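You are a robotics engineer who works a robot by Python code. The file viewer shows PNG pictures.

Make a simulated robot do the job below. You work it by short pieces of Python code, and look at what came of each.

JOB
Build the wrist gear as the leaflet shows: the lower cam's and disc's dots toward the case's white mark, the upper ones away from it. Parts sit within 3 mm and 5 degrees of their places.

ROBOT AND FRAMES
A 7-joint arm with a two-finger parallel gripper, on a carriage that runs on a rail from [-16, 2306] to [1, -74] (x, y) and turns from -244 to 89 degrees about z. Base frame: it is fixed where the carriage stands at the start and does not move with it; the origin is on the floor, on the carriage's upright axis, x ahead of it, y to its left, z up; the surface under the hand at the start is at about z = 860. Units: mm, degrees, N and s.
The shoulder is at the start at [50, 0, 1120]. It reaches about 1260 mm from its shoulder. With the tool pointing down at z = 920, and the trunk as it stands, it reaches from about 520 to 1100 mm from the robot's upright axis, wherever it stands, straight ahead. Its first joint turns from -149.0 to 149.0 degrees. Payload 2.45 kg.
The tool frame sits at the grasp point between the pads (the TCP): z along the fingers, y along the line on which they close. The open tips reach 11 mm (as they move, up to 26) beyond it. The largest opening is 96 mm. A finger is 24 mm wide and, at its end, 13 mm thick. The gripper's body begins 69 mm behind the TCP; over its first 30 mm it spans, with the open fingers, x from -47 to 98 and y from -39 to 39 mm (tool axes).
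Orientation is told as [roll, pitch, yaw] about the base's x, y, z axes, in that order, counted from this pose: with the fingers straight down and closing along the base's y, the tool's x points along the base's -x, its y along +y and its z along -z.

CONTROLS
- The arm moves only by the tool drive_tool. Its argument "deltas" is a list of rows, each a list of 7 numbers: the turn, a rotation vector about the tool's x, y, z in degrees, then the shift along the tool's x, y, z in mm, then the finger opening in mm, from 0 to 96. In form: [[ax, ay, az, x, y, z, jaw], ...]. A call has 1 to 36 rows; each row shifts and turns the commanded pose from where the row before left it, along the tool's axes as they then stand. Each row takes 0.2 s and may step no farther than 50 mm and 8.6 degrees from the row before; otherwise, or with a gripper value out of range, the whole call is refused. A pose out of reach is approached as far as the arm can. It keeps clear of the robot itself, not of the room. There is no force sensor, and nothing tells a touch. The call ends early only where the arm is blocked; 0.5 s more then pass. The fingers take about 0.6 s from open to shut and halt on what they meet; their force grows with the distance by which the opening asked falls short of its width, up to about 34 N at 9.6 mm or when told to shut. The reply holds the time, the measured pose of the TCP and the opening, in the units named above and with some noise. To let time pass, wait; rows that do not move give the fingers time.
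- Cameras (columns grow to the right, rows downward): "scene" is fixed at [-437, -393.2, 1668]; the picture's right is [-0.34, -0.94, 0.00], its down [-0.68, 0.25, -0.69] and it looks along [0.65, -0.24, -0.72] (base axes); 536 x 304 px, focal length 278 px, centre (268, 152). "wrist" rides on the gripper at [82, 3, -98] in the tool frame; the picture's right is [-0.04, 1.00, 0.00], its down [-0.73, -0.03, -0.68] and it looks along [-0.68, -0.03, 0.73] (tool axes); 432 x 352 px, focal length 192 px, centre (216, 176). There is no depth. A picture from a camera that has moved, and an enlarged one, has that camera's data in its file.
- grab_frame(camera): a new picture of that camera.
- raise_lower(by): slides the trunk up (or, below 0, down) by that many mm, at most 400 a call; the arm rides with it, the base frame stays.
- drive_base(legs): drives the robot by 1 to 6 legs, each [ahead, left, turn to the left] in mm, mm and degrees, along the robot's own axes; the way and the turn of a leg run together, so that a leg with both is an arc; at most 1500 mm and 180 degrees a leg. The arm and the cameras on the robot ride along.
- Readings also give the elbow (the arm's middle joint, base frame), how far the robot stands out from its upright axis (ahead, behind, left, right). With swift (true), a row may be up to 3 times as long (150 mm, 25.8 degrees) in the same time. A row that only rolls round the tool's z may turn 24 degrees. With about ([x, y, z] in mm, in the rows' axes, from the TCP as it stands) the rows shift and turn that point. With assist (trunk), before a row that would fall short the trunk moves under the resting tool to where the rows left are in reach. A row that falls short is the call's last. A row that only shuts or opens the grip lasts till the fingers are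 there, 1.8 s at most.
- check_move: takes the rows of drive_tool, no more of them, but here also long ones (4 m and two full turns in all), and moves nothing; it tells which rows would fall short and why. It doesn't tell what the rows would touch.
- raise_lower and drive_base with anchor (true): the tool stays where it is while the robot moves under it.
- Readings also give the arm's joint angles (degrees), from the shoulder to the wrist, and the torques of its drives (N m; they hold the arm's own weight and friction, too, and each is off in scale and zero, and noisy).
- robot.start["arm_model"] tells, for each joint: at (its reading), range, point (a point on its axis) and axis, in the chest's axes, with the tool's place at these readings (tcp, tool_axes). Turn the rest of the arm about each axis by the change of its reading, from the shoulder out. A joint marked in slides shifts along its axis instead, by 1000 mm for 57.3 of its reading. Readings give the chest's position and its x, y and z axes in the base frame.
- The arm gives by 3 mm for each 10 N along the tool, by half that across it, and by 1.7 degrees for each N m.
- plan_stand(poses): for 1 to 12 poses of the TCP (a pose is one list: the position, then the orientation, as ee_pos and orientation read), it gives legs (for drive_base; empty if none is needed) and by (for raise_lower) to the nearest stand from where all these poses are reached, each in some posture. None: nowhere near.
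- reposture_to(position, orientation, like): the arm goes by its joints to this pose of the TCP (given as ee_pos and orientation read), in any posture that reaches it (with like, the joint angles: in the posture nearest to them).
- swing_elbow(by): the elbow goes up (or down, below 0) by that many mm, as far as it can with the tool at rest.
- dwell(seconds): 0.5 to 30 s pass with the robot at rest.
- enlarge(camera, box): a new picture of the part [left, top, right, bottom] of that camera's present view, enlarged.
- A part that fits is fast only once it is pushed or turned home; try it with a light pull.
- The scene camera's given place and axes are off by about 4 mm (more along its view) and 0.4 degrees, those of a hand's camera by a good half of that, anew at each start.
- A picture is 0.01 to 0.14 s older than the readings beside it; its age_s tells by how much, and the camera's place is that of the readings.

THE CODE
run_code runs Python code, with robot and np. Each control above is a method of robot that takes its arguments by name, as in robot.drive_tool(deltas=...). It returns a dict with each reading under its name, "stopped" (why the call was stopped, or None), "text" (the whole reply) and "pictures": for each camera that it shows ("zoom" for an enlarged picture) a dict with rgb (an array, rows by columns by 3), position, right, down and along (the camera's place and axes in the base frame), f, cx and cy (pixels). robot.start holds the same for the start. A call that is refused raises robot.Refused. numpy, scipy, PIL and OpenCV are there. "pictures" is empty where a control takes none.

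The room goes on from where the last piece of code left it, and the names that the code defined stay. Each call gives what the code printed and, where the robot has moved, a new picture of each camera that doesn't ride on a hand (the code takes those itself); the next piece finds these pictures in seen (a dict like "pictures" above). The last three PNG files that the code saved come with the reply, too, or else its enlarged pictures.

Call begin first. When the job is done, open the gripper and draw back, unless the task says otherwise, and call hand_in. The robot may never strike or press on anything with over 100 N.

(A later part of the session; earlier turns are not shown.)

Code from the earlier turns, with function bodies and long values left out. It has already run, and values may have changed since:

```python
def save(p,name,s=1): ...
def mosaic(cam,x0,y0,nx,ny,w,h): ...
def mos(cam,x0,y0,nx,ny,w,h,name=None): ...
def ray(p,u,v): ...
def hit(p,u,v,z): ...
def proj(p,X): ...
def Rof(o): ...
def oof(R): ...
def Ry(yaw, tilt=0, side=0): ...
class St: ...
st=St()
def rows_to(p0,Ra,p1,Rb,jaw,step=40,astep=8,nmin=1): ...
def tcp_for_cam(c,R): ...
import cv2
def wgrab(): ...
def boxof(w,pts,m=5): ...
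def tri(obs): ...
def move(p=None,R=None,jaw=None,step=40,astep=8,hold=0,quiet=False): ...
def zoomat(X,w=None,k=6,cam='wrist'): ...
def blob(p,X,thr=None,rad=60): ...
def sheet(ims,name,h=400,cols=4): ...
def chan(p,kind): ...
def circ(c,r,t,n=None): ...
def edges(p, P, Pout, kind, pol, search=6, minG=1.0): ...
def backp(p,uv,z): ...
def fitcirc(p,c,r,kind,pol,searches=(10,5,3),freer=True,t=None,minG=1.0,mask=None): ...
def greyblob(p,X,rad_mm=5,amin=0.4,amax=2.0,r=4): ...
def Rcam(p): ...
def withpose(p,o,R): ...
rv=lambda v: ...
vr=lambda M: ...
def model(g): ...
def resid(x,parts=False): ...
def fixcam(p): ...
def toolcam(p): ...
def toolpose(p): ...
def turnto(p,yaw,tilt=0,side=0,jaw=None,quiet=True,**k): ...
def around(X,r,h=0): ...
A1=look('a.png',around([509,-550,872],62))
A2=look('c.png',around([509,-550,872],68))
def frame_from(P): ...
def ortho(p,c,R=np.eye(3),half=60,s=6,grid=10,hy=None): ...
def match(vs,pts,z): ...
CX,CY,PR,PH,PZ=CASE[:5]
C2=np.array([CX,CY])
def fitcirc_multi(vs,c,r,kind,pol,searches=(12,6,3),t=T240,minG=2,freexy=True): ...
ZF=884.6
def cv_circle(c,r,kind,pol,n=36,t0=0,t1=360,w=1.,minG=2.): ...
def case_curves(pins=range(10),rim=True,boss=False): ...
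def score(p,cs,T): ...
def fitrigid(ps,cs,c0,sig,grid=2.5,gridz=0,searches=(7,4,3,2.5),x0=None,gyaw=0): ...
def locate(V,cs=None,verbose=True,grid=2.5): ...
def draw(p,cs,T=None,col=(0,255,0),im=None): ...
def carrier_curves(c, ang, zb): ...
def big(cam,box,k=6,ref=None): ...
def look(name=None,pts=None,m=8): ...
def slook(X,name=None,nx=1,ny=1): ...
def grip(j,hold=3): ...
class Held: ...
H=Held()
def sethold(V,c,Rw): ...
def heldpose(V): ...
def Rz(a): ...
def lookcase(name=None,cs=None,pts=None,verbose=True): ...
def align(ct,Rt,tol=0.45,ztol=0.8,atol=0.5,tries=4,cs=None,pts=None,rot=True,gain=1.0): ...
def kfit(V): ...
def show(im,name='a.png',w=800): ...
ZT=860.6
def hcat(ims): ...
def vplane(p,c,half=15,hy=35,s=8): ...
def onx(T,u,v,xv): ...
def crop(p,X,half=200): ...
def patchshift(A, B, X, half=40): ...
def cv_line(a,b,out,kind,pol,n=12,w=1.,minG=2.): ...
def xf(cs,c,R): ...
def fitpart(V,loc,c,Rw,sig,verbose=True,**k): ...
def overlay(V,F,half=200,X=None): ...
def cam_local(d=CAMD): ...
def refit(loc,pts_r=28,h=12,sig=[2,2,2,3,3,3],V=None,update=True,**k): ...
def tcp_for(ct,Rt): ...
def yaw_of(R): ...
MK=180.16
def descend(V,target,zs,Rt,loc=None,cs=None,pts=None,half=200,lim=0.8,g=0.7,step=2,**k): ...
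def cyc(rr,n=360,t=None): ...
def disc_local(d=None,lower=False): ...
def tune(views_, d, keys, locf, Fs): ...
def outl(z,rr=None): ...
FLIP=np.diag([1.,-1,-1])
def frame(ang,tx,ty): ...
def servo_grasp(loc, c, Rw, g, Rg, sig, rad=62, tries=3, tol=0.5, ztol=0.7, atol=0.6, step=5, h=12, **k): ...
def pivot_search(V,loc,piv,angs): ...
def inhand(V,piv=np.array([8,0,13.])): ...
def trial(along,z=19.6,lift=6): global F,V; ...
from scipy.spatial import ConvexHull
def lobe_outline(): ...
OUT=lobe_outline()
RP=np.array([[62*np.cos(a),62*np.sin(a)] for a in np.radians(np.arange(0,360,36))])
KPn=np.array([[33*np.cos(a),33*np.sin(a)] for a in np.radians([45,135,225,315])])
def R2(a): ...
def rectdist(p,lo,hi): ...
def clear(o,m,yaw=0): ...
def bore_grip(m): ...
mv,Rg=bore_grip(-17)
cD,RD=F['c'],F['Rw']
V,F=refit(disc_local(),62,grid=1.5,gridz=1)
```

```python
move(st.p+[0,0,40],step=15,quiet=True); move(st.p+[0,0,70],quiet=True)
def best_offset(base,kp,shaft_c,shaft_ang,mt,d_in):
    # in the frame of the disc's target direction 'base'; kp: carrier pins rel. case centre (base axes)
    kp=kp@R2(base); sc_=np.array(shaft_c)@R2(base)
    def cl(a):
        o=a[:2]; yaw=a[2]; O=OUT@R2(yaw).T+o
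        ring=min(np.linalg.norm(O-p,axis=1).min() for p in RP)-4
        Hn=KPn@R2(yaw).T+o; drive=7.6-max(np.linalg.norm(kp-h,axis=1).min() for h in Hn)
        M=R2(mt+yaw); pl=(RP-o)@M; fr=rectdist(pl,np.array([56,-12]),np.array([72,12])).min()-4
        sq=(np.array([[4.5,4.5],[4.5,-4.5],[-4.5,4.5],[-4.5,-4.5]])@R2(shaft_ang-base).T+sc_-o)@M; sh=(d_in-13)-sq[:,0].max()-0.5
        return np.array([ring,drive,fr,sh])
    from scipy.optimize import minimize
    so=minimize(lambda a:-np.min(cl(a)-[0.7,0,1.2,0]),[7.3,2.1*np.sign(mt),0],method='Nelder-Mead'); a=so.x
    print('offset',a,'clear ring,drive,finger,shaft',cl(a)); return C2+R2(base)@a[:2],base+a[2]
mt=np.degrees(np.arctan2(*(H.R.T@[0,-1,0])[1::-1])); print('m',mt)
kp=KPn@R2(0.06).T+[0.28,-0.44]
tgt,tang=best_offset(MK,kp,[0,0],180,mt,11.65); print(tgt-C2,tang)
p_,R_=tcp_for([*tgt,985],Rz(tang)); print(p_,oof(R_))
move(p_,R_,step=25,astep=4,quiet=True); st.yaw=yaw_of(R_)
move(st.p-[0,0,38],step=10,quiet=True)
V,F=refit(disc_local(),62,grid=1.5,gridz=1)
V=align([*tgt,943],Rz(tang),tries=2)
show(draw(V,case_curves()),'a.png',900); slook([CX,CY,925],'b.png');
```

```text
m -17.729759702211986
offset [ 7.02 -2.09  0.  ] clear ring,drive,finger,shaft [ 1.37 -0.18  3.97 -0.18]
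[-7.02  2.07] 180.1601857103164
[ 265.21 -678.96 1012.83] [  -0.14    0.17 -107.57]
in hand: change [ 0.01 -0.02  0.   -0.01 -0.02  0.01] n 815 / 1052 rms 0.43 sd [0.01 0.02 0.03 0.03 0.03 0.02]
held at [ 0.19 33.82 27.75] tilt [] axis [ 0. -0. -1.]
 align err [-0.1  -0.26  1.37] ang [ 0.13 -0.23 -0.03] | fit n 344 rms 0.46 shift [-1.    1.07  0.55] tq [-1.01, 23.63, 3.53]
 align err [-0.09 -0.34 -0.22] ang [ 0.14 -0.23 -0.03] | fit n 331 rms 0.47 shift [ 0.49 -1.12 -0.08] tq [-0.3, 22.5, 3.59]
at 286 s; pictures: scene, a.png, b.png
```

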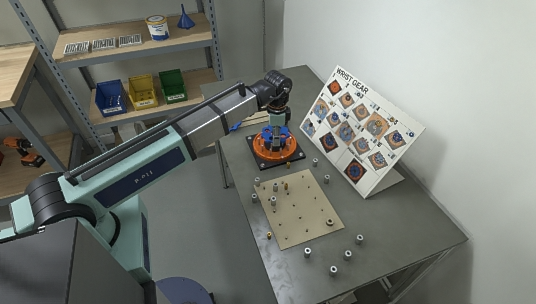

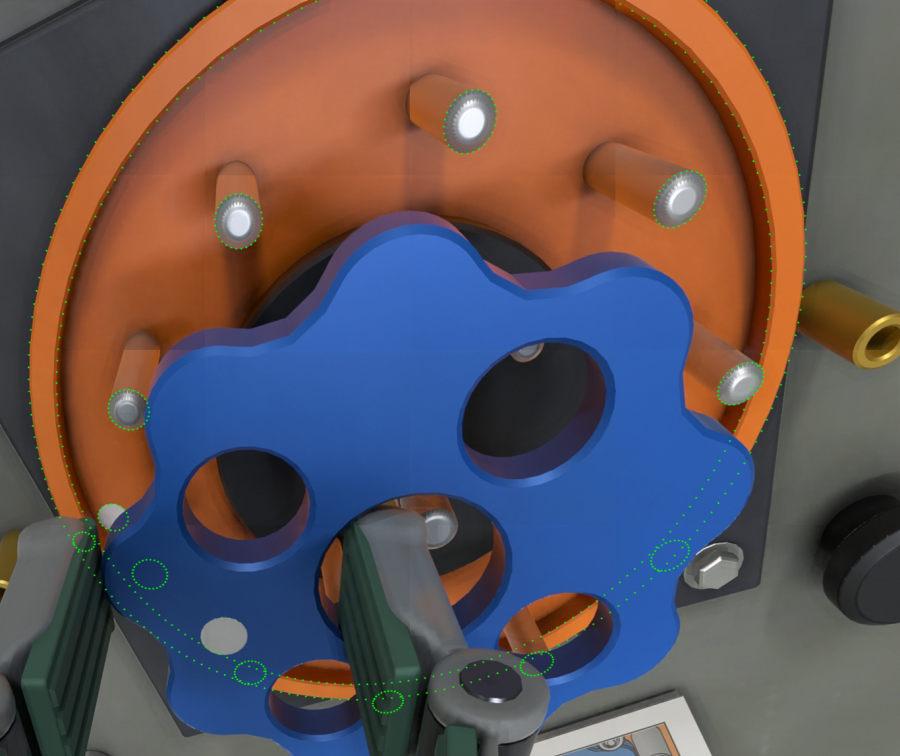

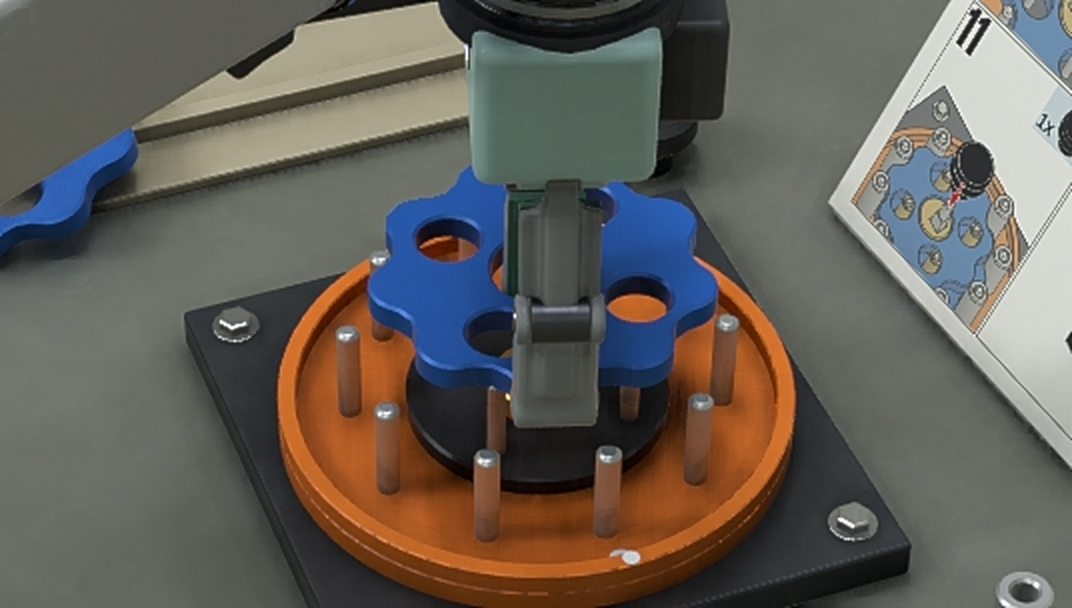

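```python
V,ims=descend(V,tgt,[933,926],Rz(tang),disc_local(),half=330,step=3)
V=align([*tgt,925],Rz(tang),tries=3,tol=0.4)
V,ims2=descend(V,tgt,[920,915.5],Rz(tang),disc_local(),half=330,step=1.5)
show(hcat([ims[-1]]+ims2),w=1500)
```

```text
align err [0.23 0.46 0.92] ang [ 0.12 -0.23 -0.03] | fit n 314 rms 0.47 shift [-0.82  0.23 -0.2 ] tq [0.09, 23.49, 2.92]
in hand: change [ 0.01  0.01 -0.01  0.01 -0.02 -0.01] n 792 / 1052 rms 0.40 sd [0.01 0.02 0.03 0.03 0.03 0.02]
 align err [ 1.06 -0.14 -0.09] ang [ 0.14 -0.23 -0.04] | fit n 329 rms 0.43 shift [-1.27  0.47 -0.6 ] tq [0.17, 24.23, 2.78]
in hand: change [ 0.    0.01 -0.01  0.02 -0.01 -0.  ] n 796 / 1052 rms 0.39 sd [0.01 0.02 0.03 0.03 0.03 0.02]
 align err [ 1.06 -0.13  0.99] ang [ 0.13 -0.23 -0.04] | fit n 335 rms 0.46 shift [-1.28  0.45 -0.57] tq [-1.14, 23.31, 2.84]
 align err [0.13 0.12 0.36] ang [ 0.14 -0.23 -0.03] | fit n 335 rms 0.45 shift [ 0.97 -0.59 -0.75] tq [0.54, 23.18, 3.36]
 align err [-0.02  0.04 -0.25] ang [ 0.12 -0.27 -0.06] | fit n 348 rms 0.42 shift [ 0.56  0.05 -0.12] tq [-0.1, 23.03, 2.31]
in hand: change [ 0.01  0.02  0.    0.04 -0.02  0.  ] n 815 / 1052 rms 0.38 sd [0.01 0.02 0.03 0.03 0.03 0.02]
 align err [-0.38  0.06  0.14] ang [ 0.14 -0.24 -0.01] | fit n 376 rms 0.43 shift [ 0.34 -0.34 -0.54] tq [-0.33, 23.07, 2.06]
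in hand: change [ 0.    0.01  0.02  0.02 -0.03 -0.  ] n 808 / 1052 rms 0.40 sd [0.01 0.02 0.03 0.03 0.03 0.02]
offsets [   0  660 1320 1980]
at 294 s; pictures: scene, a.png
```

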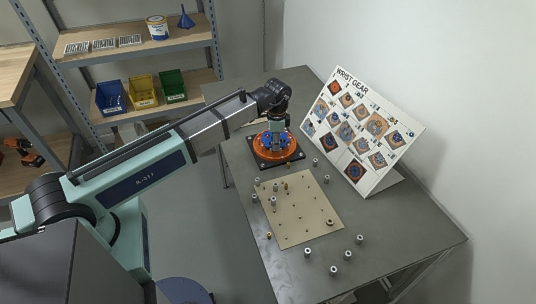

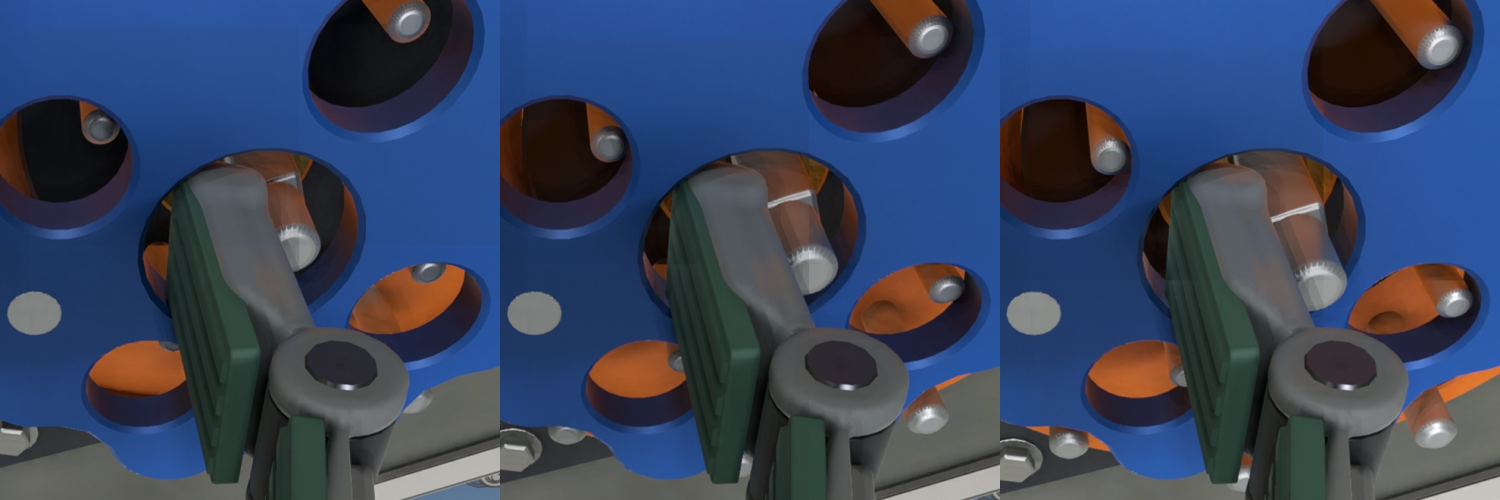

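```python
V,ims=descend(V,tgt,[909,903.4],Rz(tang),disc_local(),half=330,step=1.5)
show(hcat(ims),w=1200); slook([CX,CY,910],'b.png');
```

```text
align err [-0.07  0.72 -0.54] ang [ 0.13 -0.22 -0.04] | fit n 400 rms 0.37 shift [-0.35 -0.31  0.96] tq [0.06, 23.99, 2.24]
in hand: change [-0.    0.01  0.01  0.01 -0.   -0.  ] n 790 / 1052 rms 0.40 sd [0.01 0.02 0.03 0.03 0.03 0.02]
 align err [-0.03 -0.05  0.74] ang [ 0.12 -0.22 -0.05] | fit n 394 rms 0.36 shift [ 0.59 -0.95 -0.21] tq [-0.62, 23.21, 1.23]
in hand: change [ 0.    0.03  0.02  0.03 -0.03  0.  ] n 783 / 1052 rms 0.40 sd [0.01 0.02 0.03 0.03 0.03 0.02]
offsets [   0  660 1320]
at 298 s; pictures: scene, a.png, b.png
```

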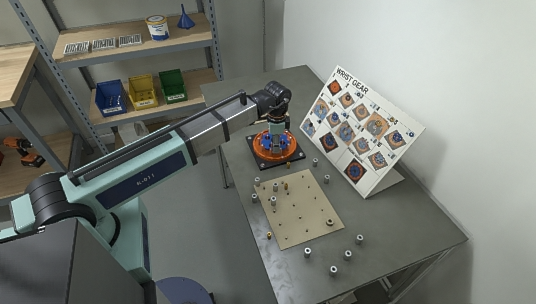

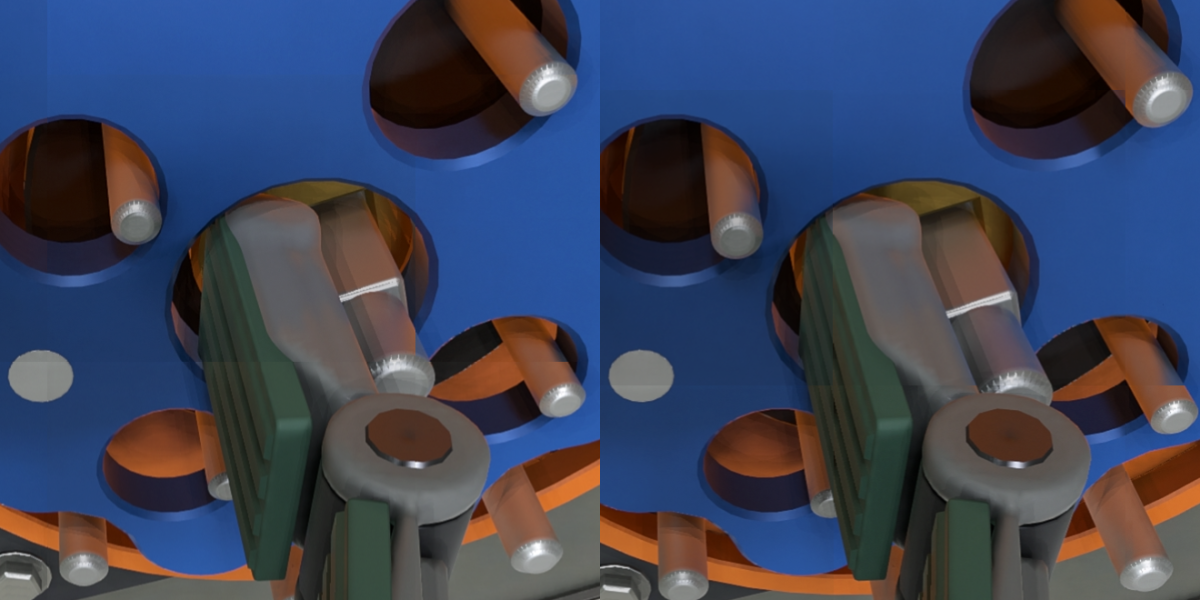

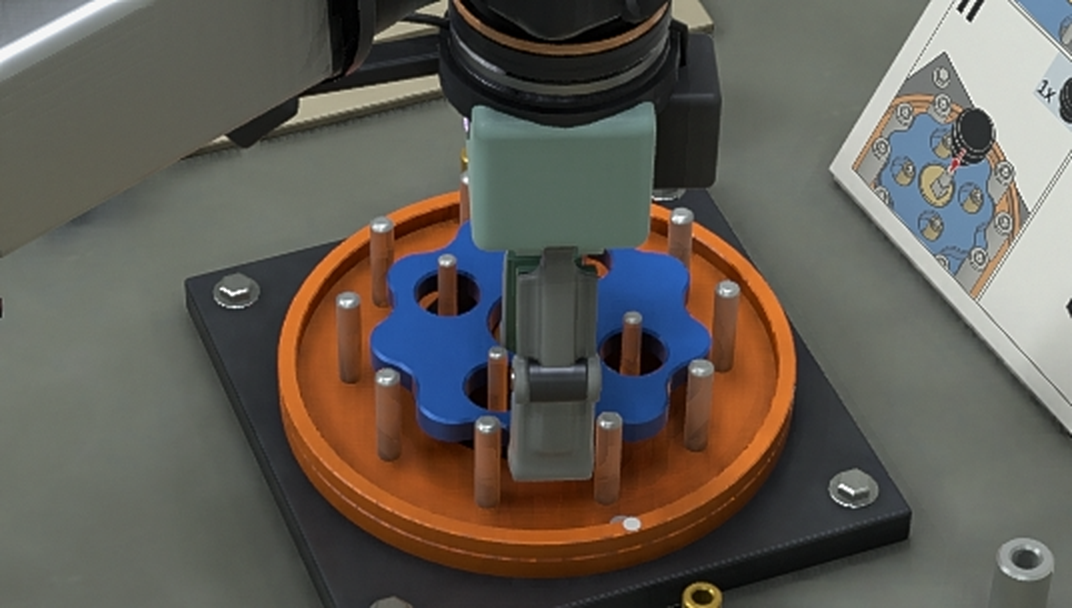

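```python
t2=C2+[-7.3,0.95]
V=align([*t2,902.9],Rz(tang),tries=3,tol=0.4,ztol=0.5)
grip(41,3); grip(45.6,5)
V=lookcase()
def find_disc(V,c,ang,m,tilts=np.arange(-4,17,2),zs=(0,)):
    best=None; loc=disc_local(); mv=np.array([np.cos(np.radians(m)),np.sin(np.radians(m)),0]); ax=np.cross([0,0,1],mv)
    for tl in tilts:
        for dz in np.arange(-11,1.1,1):
            for dm in np.arange(-4,1.1,1):
                Rw=rv(ax*tl)@Rz(ang); cc=np.array(c)+[0,0,dz]+mv*dm; s=score(V,xf(loc,cc,Rw),lambda P_:P_)
                if best is None or s>best[0]: best=(s,cc,Rw)
    F=fitpart(V,loc,best[1],best[2],[2,2,2,3,3,3],grid=1.5,gridz=1,gyaw=1.5,searches=(4,3,2.5)); print('disc rel case',F['c']-[CX,CY,ZF]); return F
F=find_disc(V,[*t2,902.6],tang,162.4)
show(overlay(V,F,600),'a.png',900); slook([CX,CY,910],'b.png');
```

```text
align err [0.23 1.08 1.27] ang [ 0.13 -0.22 -0.05] | fit n 401 rms 0.38 shift [ 0.61 -0.95 -0.24] tq [0.37, 23.21, 1.5]
 align err [-0.02  0.24 -0.15] ang [ 0.07 -0.34 -0.02] | fit n 395 rms 0.37 shift [ 0.07 -0.35  0.07] tq [-0.75, 22.61, 2.32]
jaw 41 -> 44.5 [265.1, -680.2, 930.3] None
jaw 45.6 -> 45.2 [265.1, -679.2, 929.8] None
locate: shift [-0.29  0.63 -0.73 -0.04  0.01  0.06] n 403 / 720 rms 0.37 sd [0.05 0.04 0.04]
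part [ 301.95 -690.86  892.83] ang -178.98 axis tilt [0.01 0.03] n 770 / 1052 rms 0.41 sd [0.01 0.02 0.03 0.04 0.03 0.02]
disc rel case [-2.53  0.08  8.23]
at 302 s; pictures: scene, a.png, b.png
```

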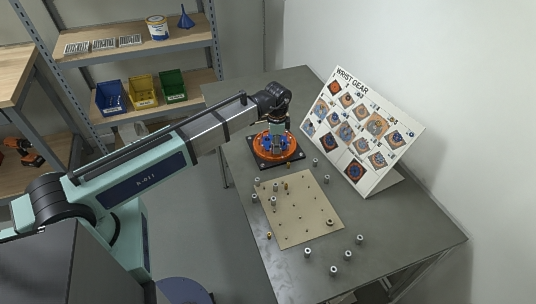

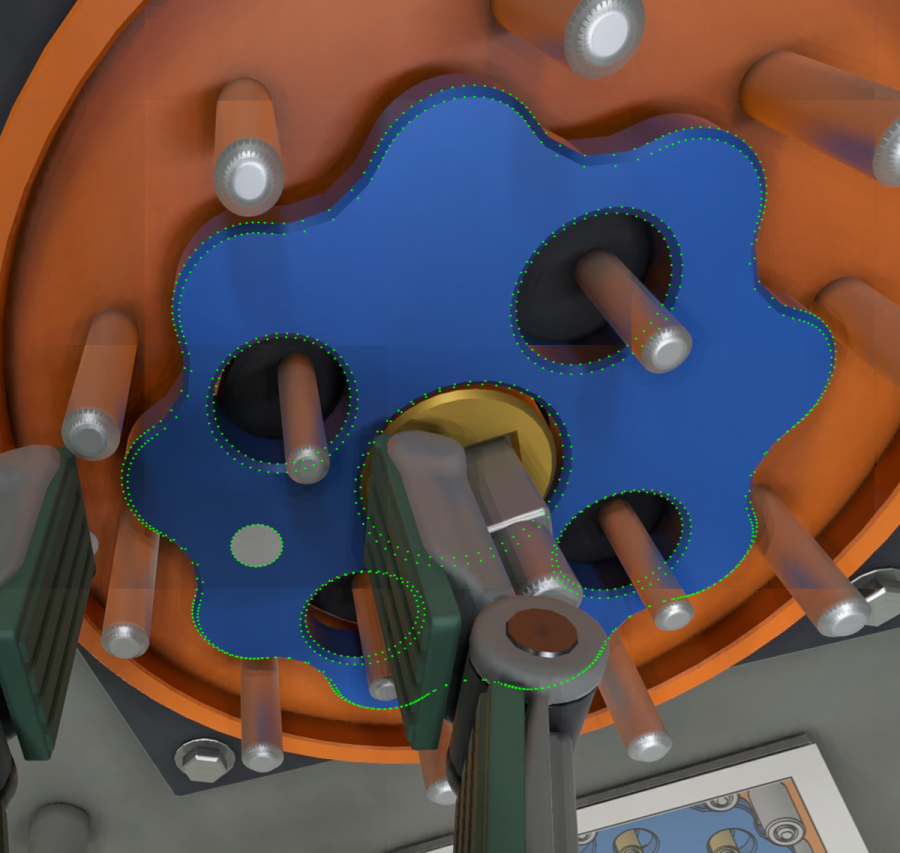

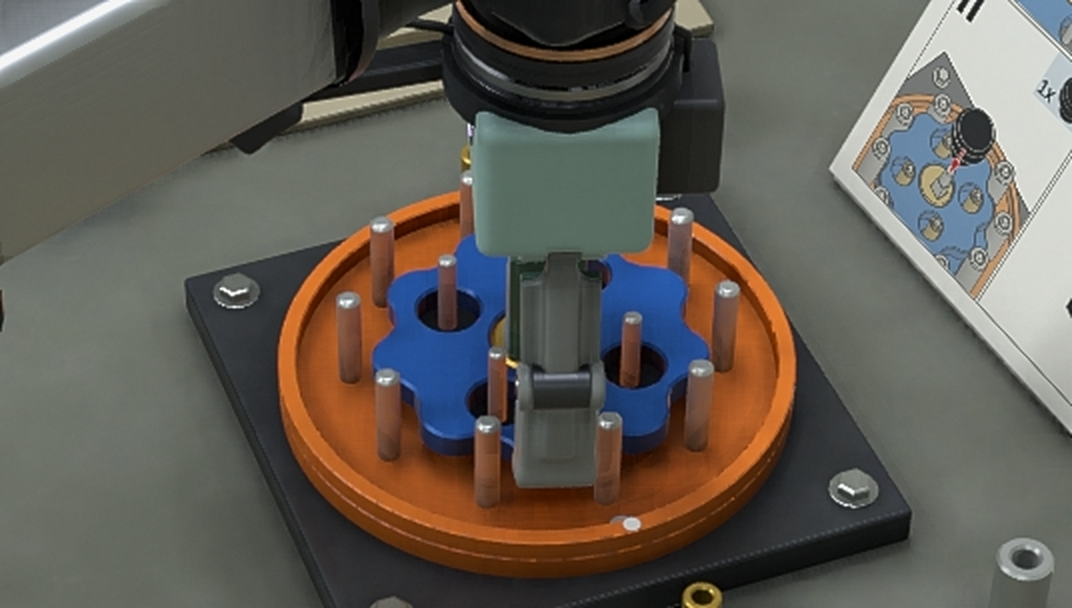

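```python
mw=np.array([np.cos(np.radians(162.4)),np.sin(np.radians(162.4)),0])
move(st.p+2.5*mw+[0,0.5,0],step=1.5,quiet=True,hold=1)
move(st.p+[0,0,40],step=6,quiet=True)
turnto([CX,CY-5,985],-90,jaw=96)
def status(V,upper=False,disc=True):
    out={}
    F=fitrigid(V,carrier_curves([CX,CY],45.16,ZF+0.5),[CX,CY,ZF+37.3],[2,2,2,1,1,3],grid=1.5,gyaw=3); print('carrier',F['a'],F['n']); out['k']=F
    z=902.6 if upper else 892.6; a=MK-180 if upper else MK
    F=fitpart(V,cam_local(),[CX,CY,z],Rz(a),[1,1,1,1,1,4],verbose=False,searches=(4,3,2.5),grid=1,gyaw=6); print('cam',F['a'],F['n']); out['c']=F
    if disc:
        F=fitpart(V,disc_local(),[*(C2+R2(a)@[4,0]),z],Rz(a),[2,2,2,2,2,3],verbose=False,searches=(4,3,2.5),grid=2,gyaw=3); print('disc',F['a'],F['n']); out['d']=F
    return out
V=lookcase(); S=status(V)
im=V['rgb'].copy()
for k in 'cd': im=draw(V,S[k]['cs'],S[k]['T'],im=im)
show(im,'a.png',900)
```

```text
locate: shift [-0.23  1.25 -0.68  0.04 -0.08  0.  ] n 599 / 720 rms 0.38 sd [0.09 0.08 0.05]
carrier [ 0.   -0.23  0.03 -0.01 -0.05  0.01] 77
cam [ 0.88 -0.04  0.1   0.22  0.2  -0.11] 177
disc [1.52 0.1  0.37 0.04 0.03 0.88] 892
at 306 s; pictures: scene, a.png
```

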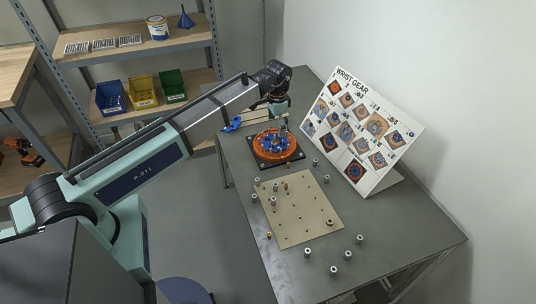

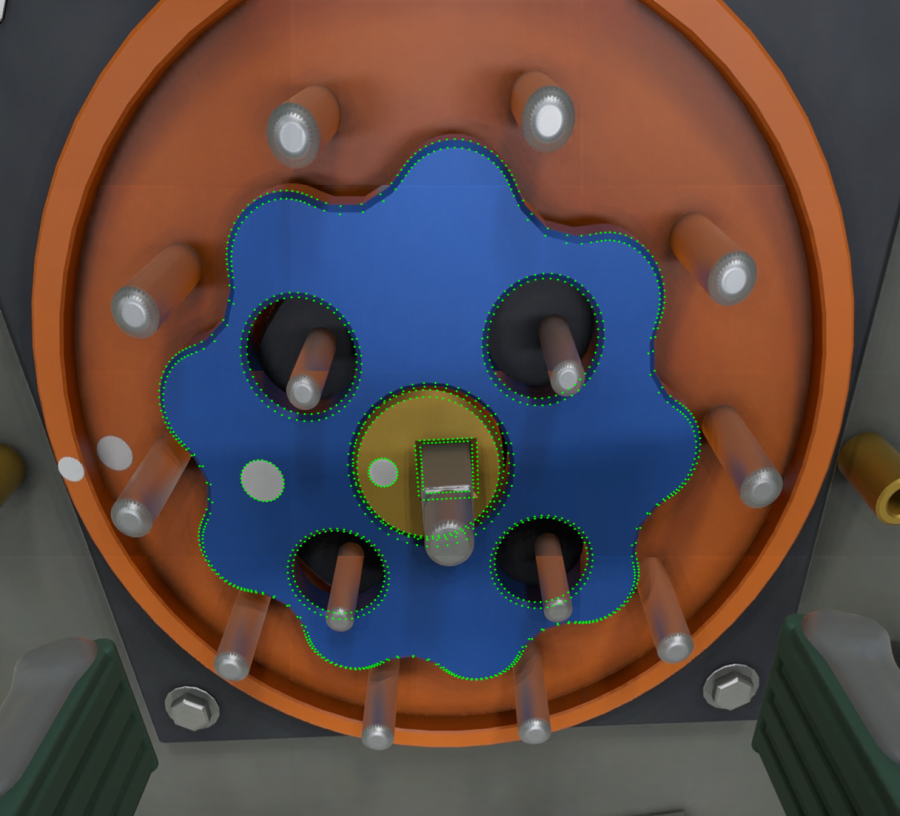

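```python
Fd=S['d']; cD,RD=Fd['c'],Rz(Fd['ang'])
turnto(cD+RD@[-39.5,0,75],Fd['ang']+180 if Fd['ang']<0 else Fd['ang']-180,jaw=87.5)
move(cD+RD@[-39.5,0,48],step=8,quiet=True)
H.t=np.array([39.5,0,20.]); H.R=FLIP.copy()
V=align(cD+[0,0,27],RD,tries=3)
V,ims=descend(V,cD,[cD[2]+16,cD[2]+7,cD[2]],RD,None,half=500,step=3)
show(V,'a.png',900)
```

```text
align err [ 1.16 -0.4  -0.07] ang [0.21 0.02 0.06] | fit n 333 rms 0.42 shift [-0.89  0.2   0.36] tq [0.0, 23.56, 2.46]
 align err [ 0.18 -0.06 -0.09] ang [0.21 0.01 0.06] | fit n 332 rms 0.44 shift [ 0.21 -0.72  0.08] tq [-0.47, 23.07, 1.84]
 align err [ 0.13 -0.11 -0.8 ] ang [0.23 0.01 0.07] | fit n 274 rms 0.46 shift [ 0.45 -1.22  0.59] tq [-1.1, 24.43, 1.71]
 align err [ 1.11 -0.27  0.67] ang [ 0.21 -0.    0.06] | fit n 250 rms 0.46 shift [-0.2  -0.01  0.63] tq [-0.71, 24.18, 0.65]
 align err [-0.42  0.2  -0.25] ang [ 0.21 -0.01  0.05] | fit n 238 rms 0.45 shift [-1.06  0.2   0.76] tq [0.16, 23.26, 0.48]
at 316 s; pictures: scene, a.png
```

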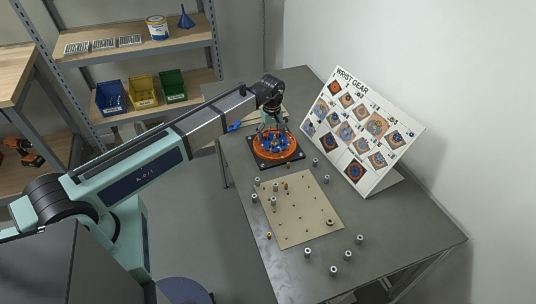

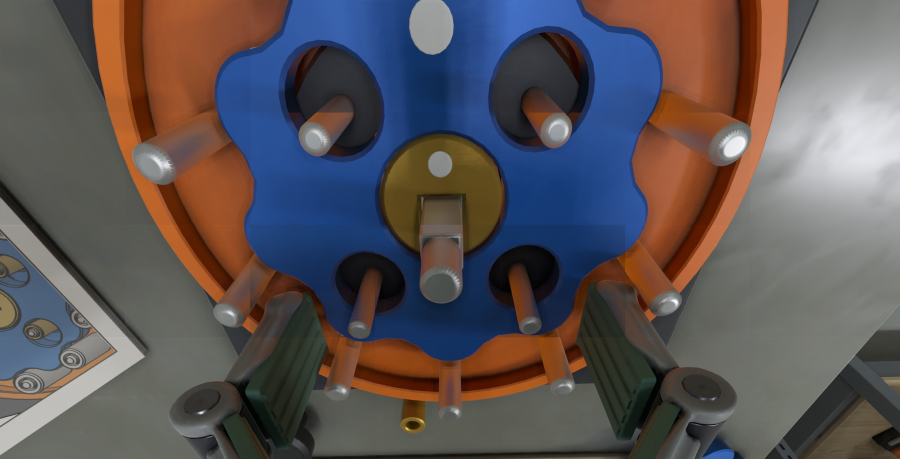

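```python
grip(78,4)
V=lookcase(); S=status(V); sethold(V,S['d']['c'],S['d']['Rw'])
c,Rw=heldpose(V); Rt=Rz(MK-S['d']['ang'])@Rw
V=align([*(C2+R2(MK)@[4.2,0]),c[2]],Rt,tries=4,tol=0.35,ztol=1.2,atol=0.35)
S=status(V)
grip(85.5,4)
V=lookcase(); S=status(V)
move(st.p+[1,0,0],quiet=True)
move(st.p+[0,0,45],step=6,quiet=True)
move(st.p+[-30,0,35],quiet=True)
V=lookcase(); S=status(V); show(V,'a.png',700)
```

```text
jaw 78 -> 82.8 [341.2, -690.2, 912.7] None
locate: shift [ 1.11 -0.2  -0.7   0.04  0.07  0.06] n 240 / 720 rms 0.46 sd [0.05 0.09 0.03]
carrier [-0.08 -0.33 -0.15 -0.06 -0.03 -0.02] 100
cam [ 0.83 -0.13 -0.05 -0.01  0.1  -0.39] 171
disc [ 1.3   0.23  0.14  0.01 -0.1   0.98] 760
held at [39.34 -0.09 20.14] tilt [] axis [ 0.  0. -1.]
 align err [1.5  0.23 0.  ] ang [ 0.02 -0.01  0.99] | fit n 238 rms 0.45 shift [-1.1   0.23  0.7 ] tq [-0.51, 23.81, 0.16]
 align err [0.24 0.23 0.01] ang [ 0.01 -0.    0.  ] | fit n 242 rms 0.44 shift [ 0.21 -0.01  0.09] tq [-1.38, 23.69, 0.13]
carrier [-0.07 -0.35 -0.15  0.03 -0.03 -0.01] 94
cam [ 0.51 -0.08  0.02  0.07  0.39 -0.59] 176
disc [ 0.    0.23  0.14  0.02 -0.1   0.01] 740
jaw 85.5 -> 85.2 [340.8, -690.6, 913.1] None
locate: shift [-0.2   0.32 -1.07  0.    0.    0.05] n 246 / 720 rms 0.46 sd [0.05 0.09 0.03]
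carrier [-0.08 -0.35 -0.14 -0.06 -0.03 -0.03] 95
cam [ 0.18 -0.26  0.03  0.1   0.37 -0.94] 167
disc [-0.3  -0.46  0.14  0.02 -0.1  -0.17] 741
locate: shift [-0.74  0.67 -0.7   0.01  0.03  0.03] n 579 / 720 rms 0.34 sd [0.09 0.1  0.05]
carrier [-0.14 -0.35  0.09 -0.07 -0.02 -0.03] 96
cam [ 0.02 -0.24  0.31  0.11  0.6  -0.9 ] 198
disc [-0.39 -0.43  0.37  0.02  0.03 -0.18] 857
at 325 s; pictures: scene, a.png
```

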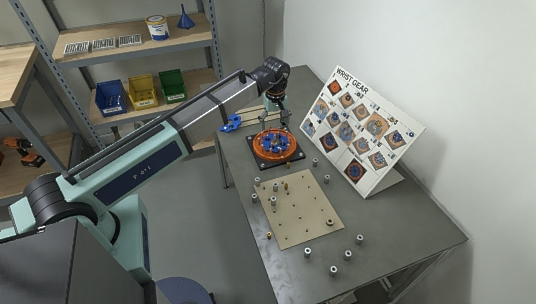

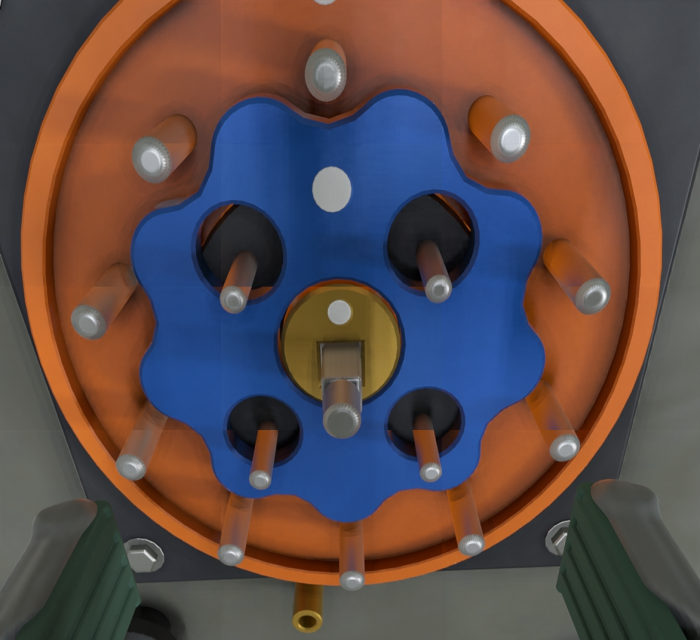

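```python
move(st.p+[0,0,20],quiet=True)
turnto([658,-790,965],-90,jaw=46)
G=look(None,around([658,-797,ZT],26,12)); show(G,'a.png'); print(G['rgb'].shape)
def yellow_centre(G,z):
    m=(chan(G,'yel')>45).astype(np.uint8); n,lab,stt,cen=cv2.connectedComponentsWithStats(cv2.morphologyEx(m,cv2.MORPH_CLOSE,np.ones((5,5)))); i=1+np.argmax(stt[1:,4]); x_,y_,w_,h_=stt[i,:4]
    return hit(G,x_+w_/2,y_+h_/2,z)
cc=yellow_centre(G,ZT+5); print(cc)
best=max(((score(G,xf(cam_local(),np.r_[cc[:2]+[dx,dy],ZT]-Rz(a)@[4,0,0],Rz(a)),lambda P:P),a,dx,dy) for a in range(0,360,6) for dx in (-1,0,1) for dy in (-1,0,1)))
print(best); a=best[1]
F=fitpart(G,cam_local(),np.r_[cc[:2]+best[2:],ZT]-Rz(a)@[4,0,0],Rz(a),[2,2,1.5,.2,.2,5],searches=(4,3,2.5),gridz=1,grid=1.5,gyaw=4.5); show(overlay(G,F,200),'b.png')
```

```text
(414, 432, 3)
[ 665.13 -796.45  865.6 ]
(np.float32(257.17902), 348, 0, -1)
part [ 661.08 -795.83  861.2 ] ang -14.49 axis tilt [-0.01  0.02] n 243 / 268 rms 0.26 sd [0.04 0.14 0.29 0.19 0.19 0.29]
at 329 s; pictures: scene, a.png, b.png
```

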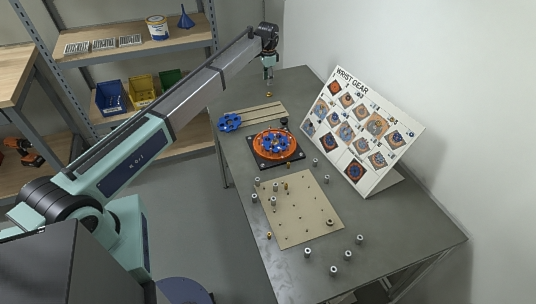

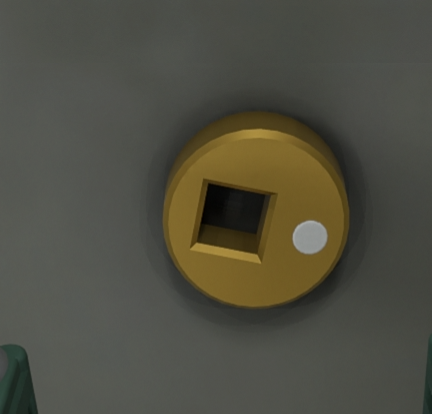

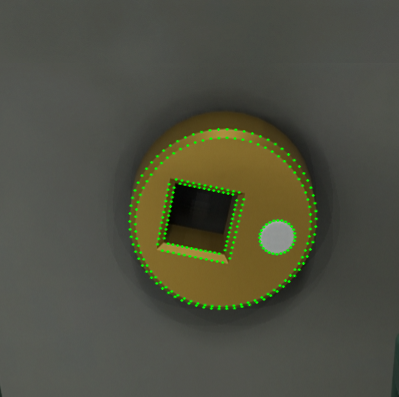

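```python
Rgc=np.array([[0,1,0],[1,0,0],[0,0,-1.]]).T
cC,RC=F['c'],Rz(F['ang'])
turnto(cC+RC@[4,0,50],F['ang']-90,step=15)
V,F=servo_grasp(cam_local(),cC,RC,np.array([4,0,40.]),Rgc,[2,2,1.5,.2,.2,3],rad=26,grid=2.5,gridz=1,tries=1)
move(st.p-[0,0,10],step=4,quiet=True)
V,F=servo_grasp(cam_local(),F['c'],F['Rw'],np.array([4,0,28.2]),Rgc,[2,2,1.5,.2,.2,3],rad=26,grid=2,gridz=1,tries=3,tol=0.8,step=2)
sethold(V,F['c'],F['Rw'])
grip(36); grip(23)
move(st.p+[0,0,12],step=6,quiet=True); move(st.p+[0,0,110],quiet=True)
V,F=refit(cam_local(),gridz=1); ims=[overlay(V,F,260)]
p_,R_=tcp_for([CX,CY,975],Rz(MK-180)); print(p_,oof(R_))
move(p_,R_,step=30,quiet=True); st.yaw=yaw_of(R_)
move(st.p-[0,0,29],step=10,quiet=True)
V=align([CX,CY,945],Rz(MK-180),tries=1)
move(st.p-[0,0,6],step=3,quiet=True)
V=align([CX,CY,939],Rz(MK-180),tries=4)
show(hcat(ims+[crop(V,[CX,CY,935],260)]),w=1040)
```

```text
grasp err(part frame) [ 2.57 -0.    9.25] ang [0.15 0.13 0.13] n 229 / 268 part [ 658.92 -797.48  860.43] -14.5
 grasp err(part frame) [0.34 0.94 0.12] ang [0.17 0.12 0.17] n 234 / 268 part [ 658.8  -797.15  860.29] -14.5
 grasp err(part frame) [0.27 0.97 1.93] ang [0.17 0.06 0.23] n 236 / 268 part [ 659.56 -795.28  860.67] -14.6
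 grasp err(part frame) [ 0.18 -0.02 -0.02] ang [0.19 0.17 0.18] n 237 / 268 part [ 659.31 -797.36  860.38] -14.4
held at [-0.03 -4.08 28.2 ] tilt [] axis [ 0. -0. -1.]
jaw 36 -> 36.0 [663.7, -797.9, 888.7] None
jaw 23 -> 31.8 [663.7, -797.8, 888.9] None
in hand: change [-0.04  0.01 -0.16  0.13  0.08 -0.01] n 216 / 268 rms 0.36 sd [0.07 0.17 0.2  0.27 0.28 0.28]
held at [-0.03 -4.13 28.36] tilt [] axis [ 0. -0. -1.]
[ 308.66 -690.9  1003.36] [ -0.11   0.03 -89.65]
 align err [ 1.21 -0.54 -0.72] ang [ 0.16 -0.17  0.23] | fit n 518 rms 0.40 shift [-0.54 -0.96  0.06] tq [-0.36, 23.6, 3.13]
 align err [ 0.27 -0.18  0.09] ang [ 0.15 -0.18  0.23] | fit n 522 rms 0.40 shift [-0.06  0.35  0.66] tq [-0.2, 23.68, 3.99]
 align err [ 0.29 -0.21  0.57] ang [ 0.15 -0.18  0.22] | fit n 523 rms 0.40 shift [ 0.6  -0.31  0.08] tq [-0.84, 23.21, 3.41]
offsets [   0  511 1031]
at 346 s; pictures: scene, a.png
```

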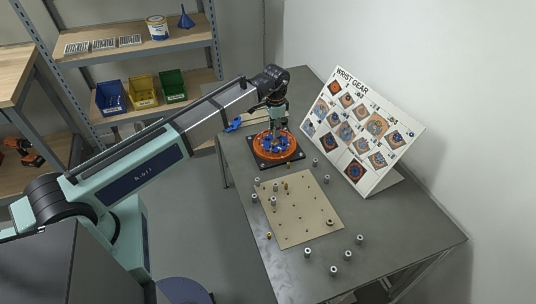

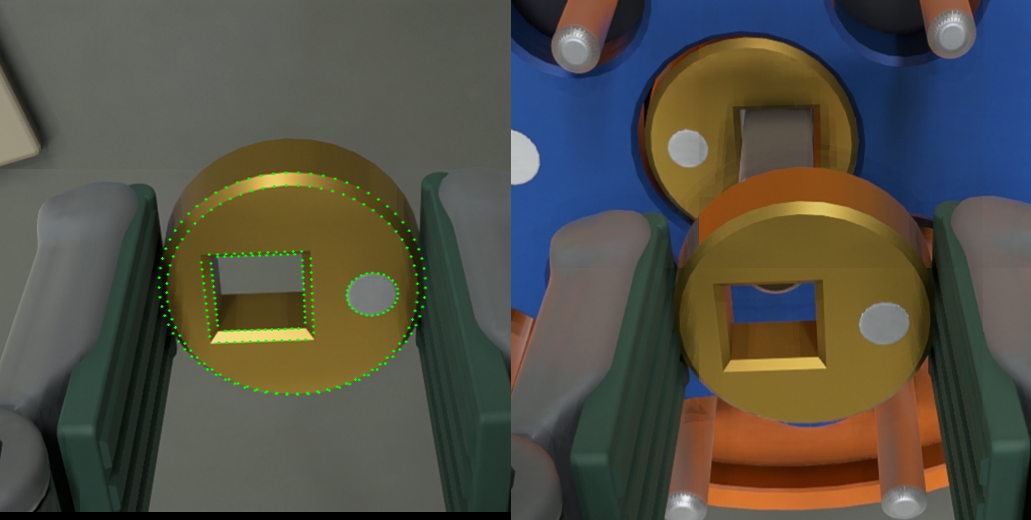

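```python
V,ims=descend(V,C2,[932,925,919,910,903.3],Rz(MK-180),cam_local(),lim=0.9)
show(hcat(ims),w=1500)
```

```text
align err [ 0.37 -0.39 -0.31] ang [ 0.16 -0.18  0.22] | fit n 495 rms 0.43 shift [-0.28  0.49  0.15] tq [-0.57, 23.84, 2.95]
in hand: change [ 0.01 -0.15 -0.06 -0.37 -0.12  0.  ] n 220 / 268 rms 0.40 sd [0.05 0.17 0.21 0.26 0.27 0.28]
 align err [-0.56  0.01 -0.25] ang [ 0.15 -0.18  0.22] | fit n 480 rms 0.43 shift [ 1.24 -0.13  0.  ] tq [-0.62, 22.65, 2.92]
in hand: change [-0.01 -0.07  0.05 -0.31 -0.02 -0.01] n 217 / 268 rms 0.41 sd [0.05 0.17 0.2  0.26 0.28 0.28]
 align err [-0.21  0.76  0.17] ang [ 0.15 -0.18  0.23] | fit n 472 rms 0.43 shift [ 0.51 -0.68  0.68] tq [-0.35, 23.32, 1.43]
in hand: change [-0.01 -0.14 -0.04 -0.37 -0.01 -0.01] n 192 / 268 rms 0.41 sd [0.05 0.18 0.21 0.27 0.28 0.3 ]
 align err [-0.39 -0.36 -0.08] ang [ 0.14 -0.18  0.23] | fit n 464 rms 0.45 shift [ 0.1   0.12 -0.75] tq [-0.1, 23.46, 1.64]
in hand: change [-0.02 -0.13 -0.05 -0.39 -0.01 -0.06] n 184 / 268 rms 0.41 sd [0.05 0.2  0.22 0.32 0.29 0.3 ]
 align err [0.75 0.14 0.33] ang [ 0.15 -0.18  0.23] | fit n 459 rms 0.46 shift [-0.24  0.24 -0.58] tq [-0.69, 23.16, 0.46]
in hand: change [-0.01 -0.28 -0.18 -0.62 -0.02  0.01] n 172 / 268 rms 0.46 sd [0.06 0.21 0.23 0.32 0.3  0.32]
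offsets [   0  400  800 1200 1600 2000]
at 354 s; pictures: scene, a.png
```

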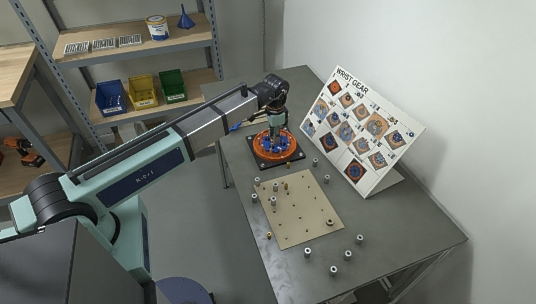

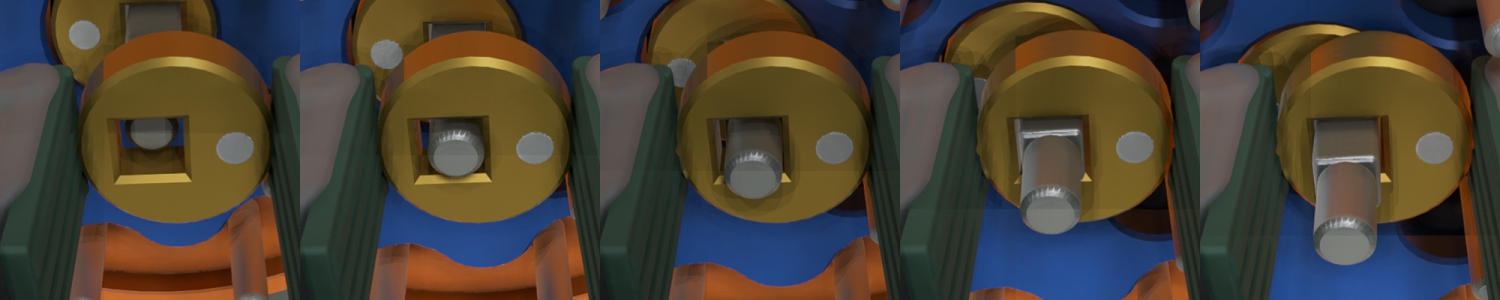

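```python
move(st.p-[0,0,0.8],quiet=True)
grip(39,4)
move(st.p+[0,0,55],step=10,quiet=True)
V=lookcase(); S=status(V,True,False)
Fl=fitpart(V,disc_local(),[*(C2+R2(MK)@[4,0]),892.6],Rz(MK),[2,2,2,2,2,3],searches=(4,3,2.5),grid=2,gyaw=3); print(Fl['a'])
ims=[overlay(V,S['c'],300)]
kp=KPn@R2(0.16+S['k']['a'][5]).T+S['k']['a'][:2]
RA=frame(137.35,-2.55,11.55); cA=np.array([507,-555.2,881.4])-10*RA[:,2]
for m_ in (-17,17):
    mv,Rg=bore_grip(m_); print(m_,oof(RA@Rg),'outer finger',cA+RA@(66*mv),'corners',[np.round(cA+RA@(r_*mv+s_*np.cross([0,0,1],mv)),1).tolist() for r_ in (56,74) for s_ in (-12,12)])
move(st.p+[0,0,30],quiet=True)
turnto([500,-560,1000],-110,jaw=53)
A3=look(None,around([500,-555,860],80,25),2); show(A3,'b.png',900); show(ims[0],'a.png',500)
```

```text
jaw 39 -> 38.6 [311.0, -691.3, 931.2] None
locate: shift [-0.35 -0.64  0.03  0.02 -0.06 -0.04] n 520 / 720 rms 0.37 sd [0.1  0.09 0.05]
carrier [ 0.01 -0.22  0.03  0.02 -0.06  0.02] 67
cam [ 0.73  0.13  0.04 -0.12 -0.06  0.27] 174
part [ 300.25 -691.23  892.97] ang 179.98 axis tilt [ 0.05 -0.05] n 763 / 1052 rms 0.36 sd [0.02 0.03 0.05 0.07 0.08 0.02]
[-0.23 -0.28  0.37  0.05  0.05 -0.18]
-17 [  11.39   -3.52 -150.58] outer finger [ 474.97 -501.25  858.61] corners [[490.3, -503.8, 859.8], [469.5, -515.6, 861.3], [481.5, -488.6, 856.3], [460.6, -500.3, 857.8]]
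17 [   7.51   -9.27 -116.84] outer finger [ 448.43 -528.91  863.1 ] corners [[462.7, -522.6, 862.5], [452.0, -543.8, 866.3], [446.6, -514.9, 860.1], [435.9, -536.0, 864.0]]
at 361 s; pictures: scene, b.png, a.png
```

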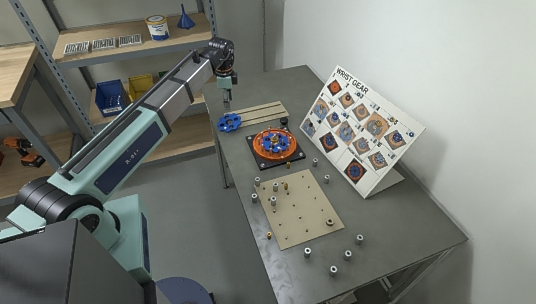

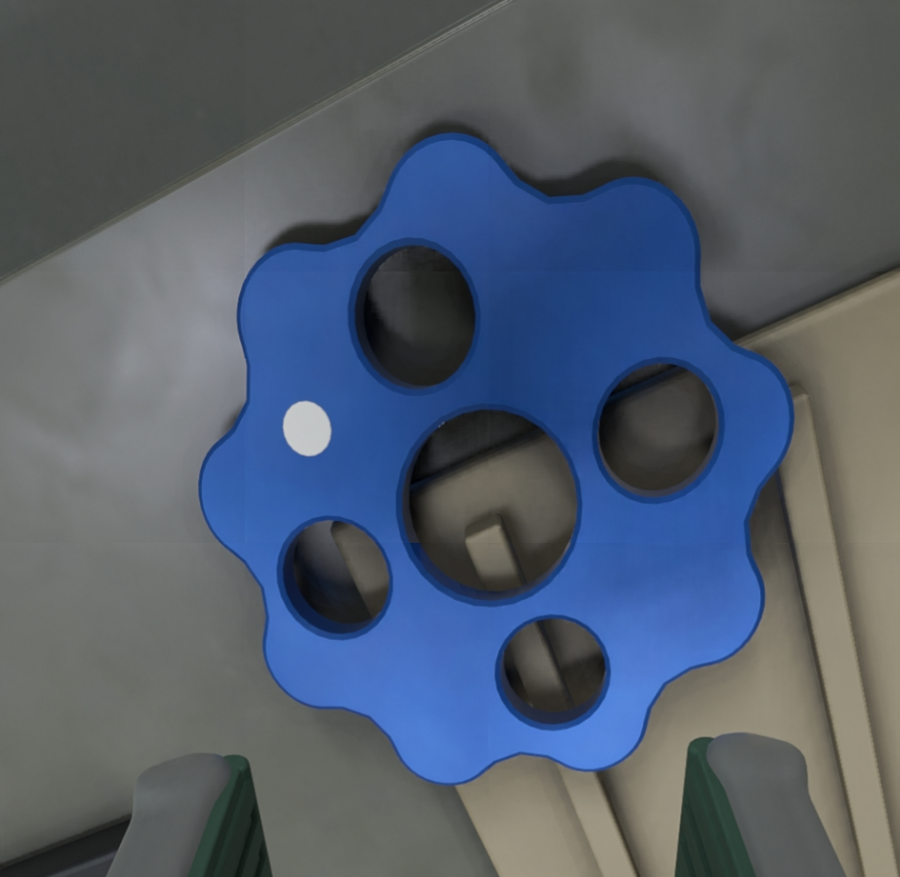

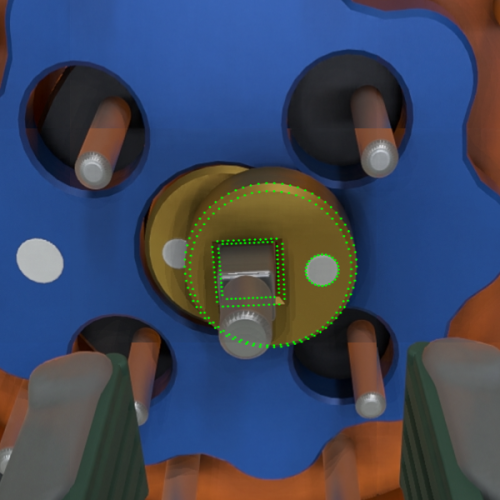

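```python
F=fitpart(A3,disc_local(),cA,RA,[2,2,2,1,1,1],grid=3,gridz=1,searches=(4,3,2.5)); cA,RA=F['c'],F['Rw']
s_=max(A3['rgb'].shape[:2])/900
for ob in ([(A1,314,431),(A2,426,592),(A3,467*s_,524*s_)],[(A1,343,464),(A2,449,551),(A3,499*s_,513*s_)]):
    X,e=tri(ob); print(X,np.round(e,1),'in disc frame',RA.T@(X-cA))
def bore_grip(m,sgn=-1):
    mv=np.array([np.cos(np.radians(m)),np.sin(np.radians(m)),0]); 
    ty=sgn*mv; tz=np.array([0,0,-1.]); return mv,np.stack([np.cross(ty,tz),ty,tz],1)
mv,Rg=bore_grip(17.5,+1); print(oof(RA@Rg))
turnto(cA+RA@(33.7*mv+[0,0,110]),60)
move(cA+RA@(33.7*mv+[0,0,75]),RA@Rg,quiet=True); st.yaw=yaw_of(st.R)
move(cA+RA@(33.7*mv+[0,0,48]),step=10,quiet=True)
V,F=servo_grasp(disc_local(),cA,RA,33.7*mv+[0,0,44],Rg,[2,2,2,1,1,1],grid=3,gridz=1,tries=2,tol=0.8)
show(draw(V,F['cs'],F['T']),'a.png',800)
```

```text
part [ 508.47 -555.25  871.28] ang 137.39 axis tilt [-2.44 11.6 ] n 860 / 1052 rms 0.27 sd [0.02 0.02 0.06 0.11 0.11 0.03]
[ 499.6  -561.11  866.5 ] [0.4 2.6 2.8] in disc frame [ 3.34  9.73 -5.48]
[ 507.19 -561.75  863.74] [0.6 1.2 1.7] in disc frame [-2.12  4.64 -8.63]
[-7.35  9.44 63.69]
 grasp err(part frame) [-0.2  -2.5   1.24] ang [0.05 0.02 0.22] n 812 / 1052 part [ 508.99 -556.58  871.8 ] 137.3
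 grasp err(part frame) [ 0.13 -0.4   0.03] ang [0.05 0.01 0.22] n 813 / 1052 part [ 506.77 -557.83  871.75] 137.3
at 370 s; pictures: scene, a.png
```

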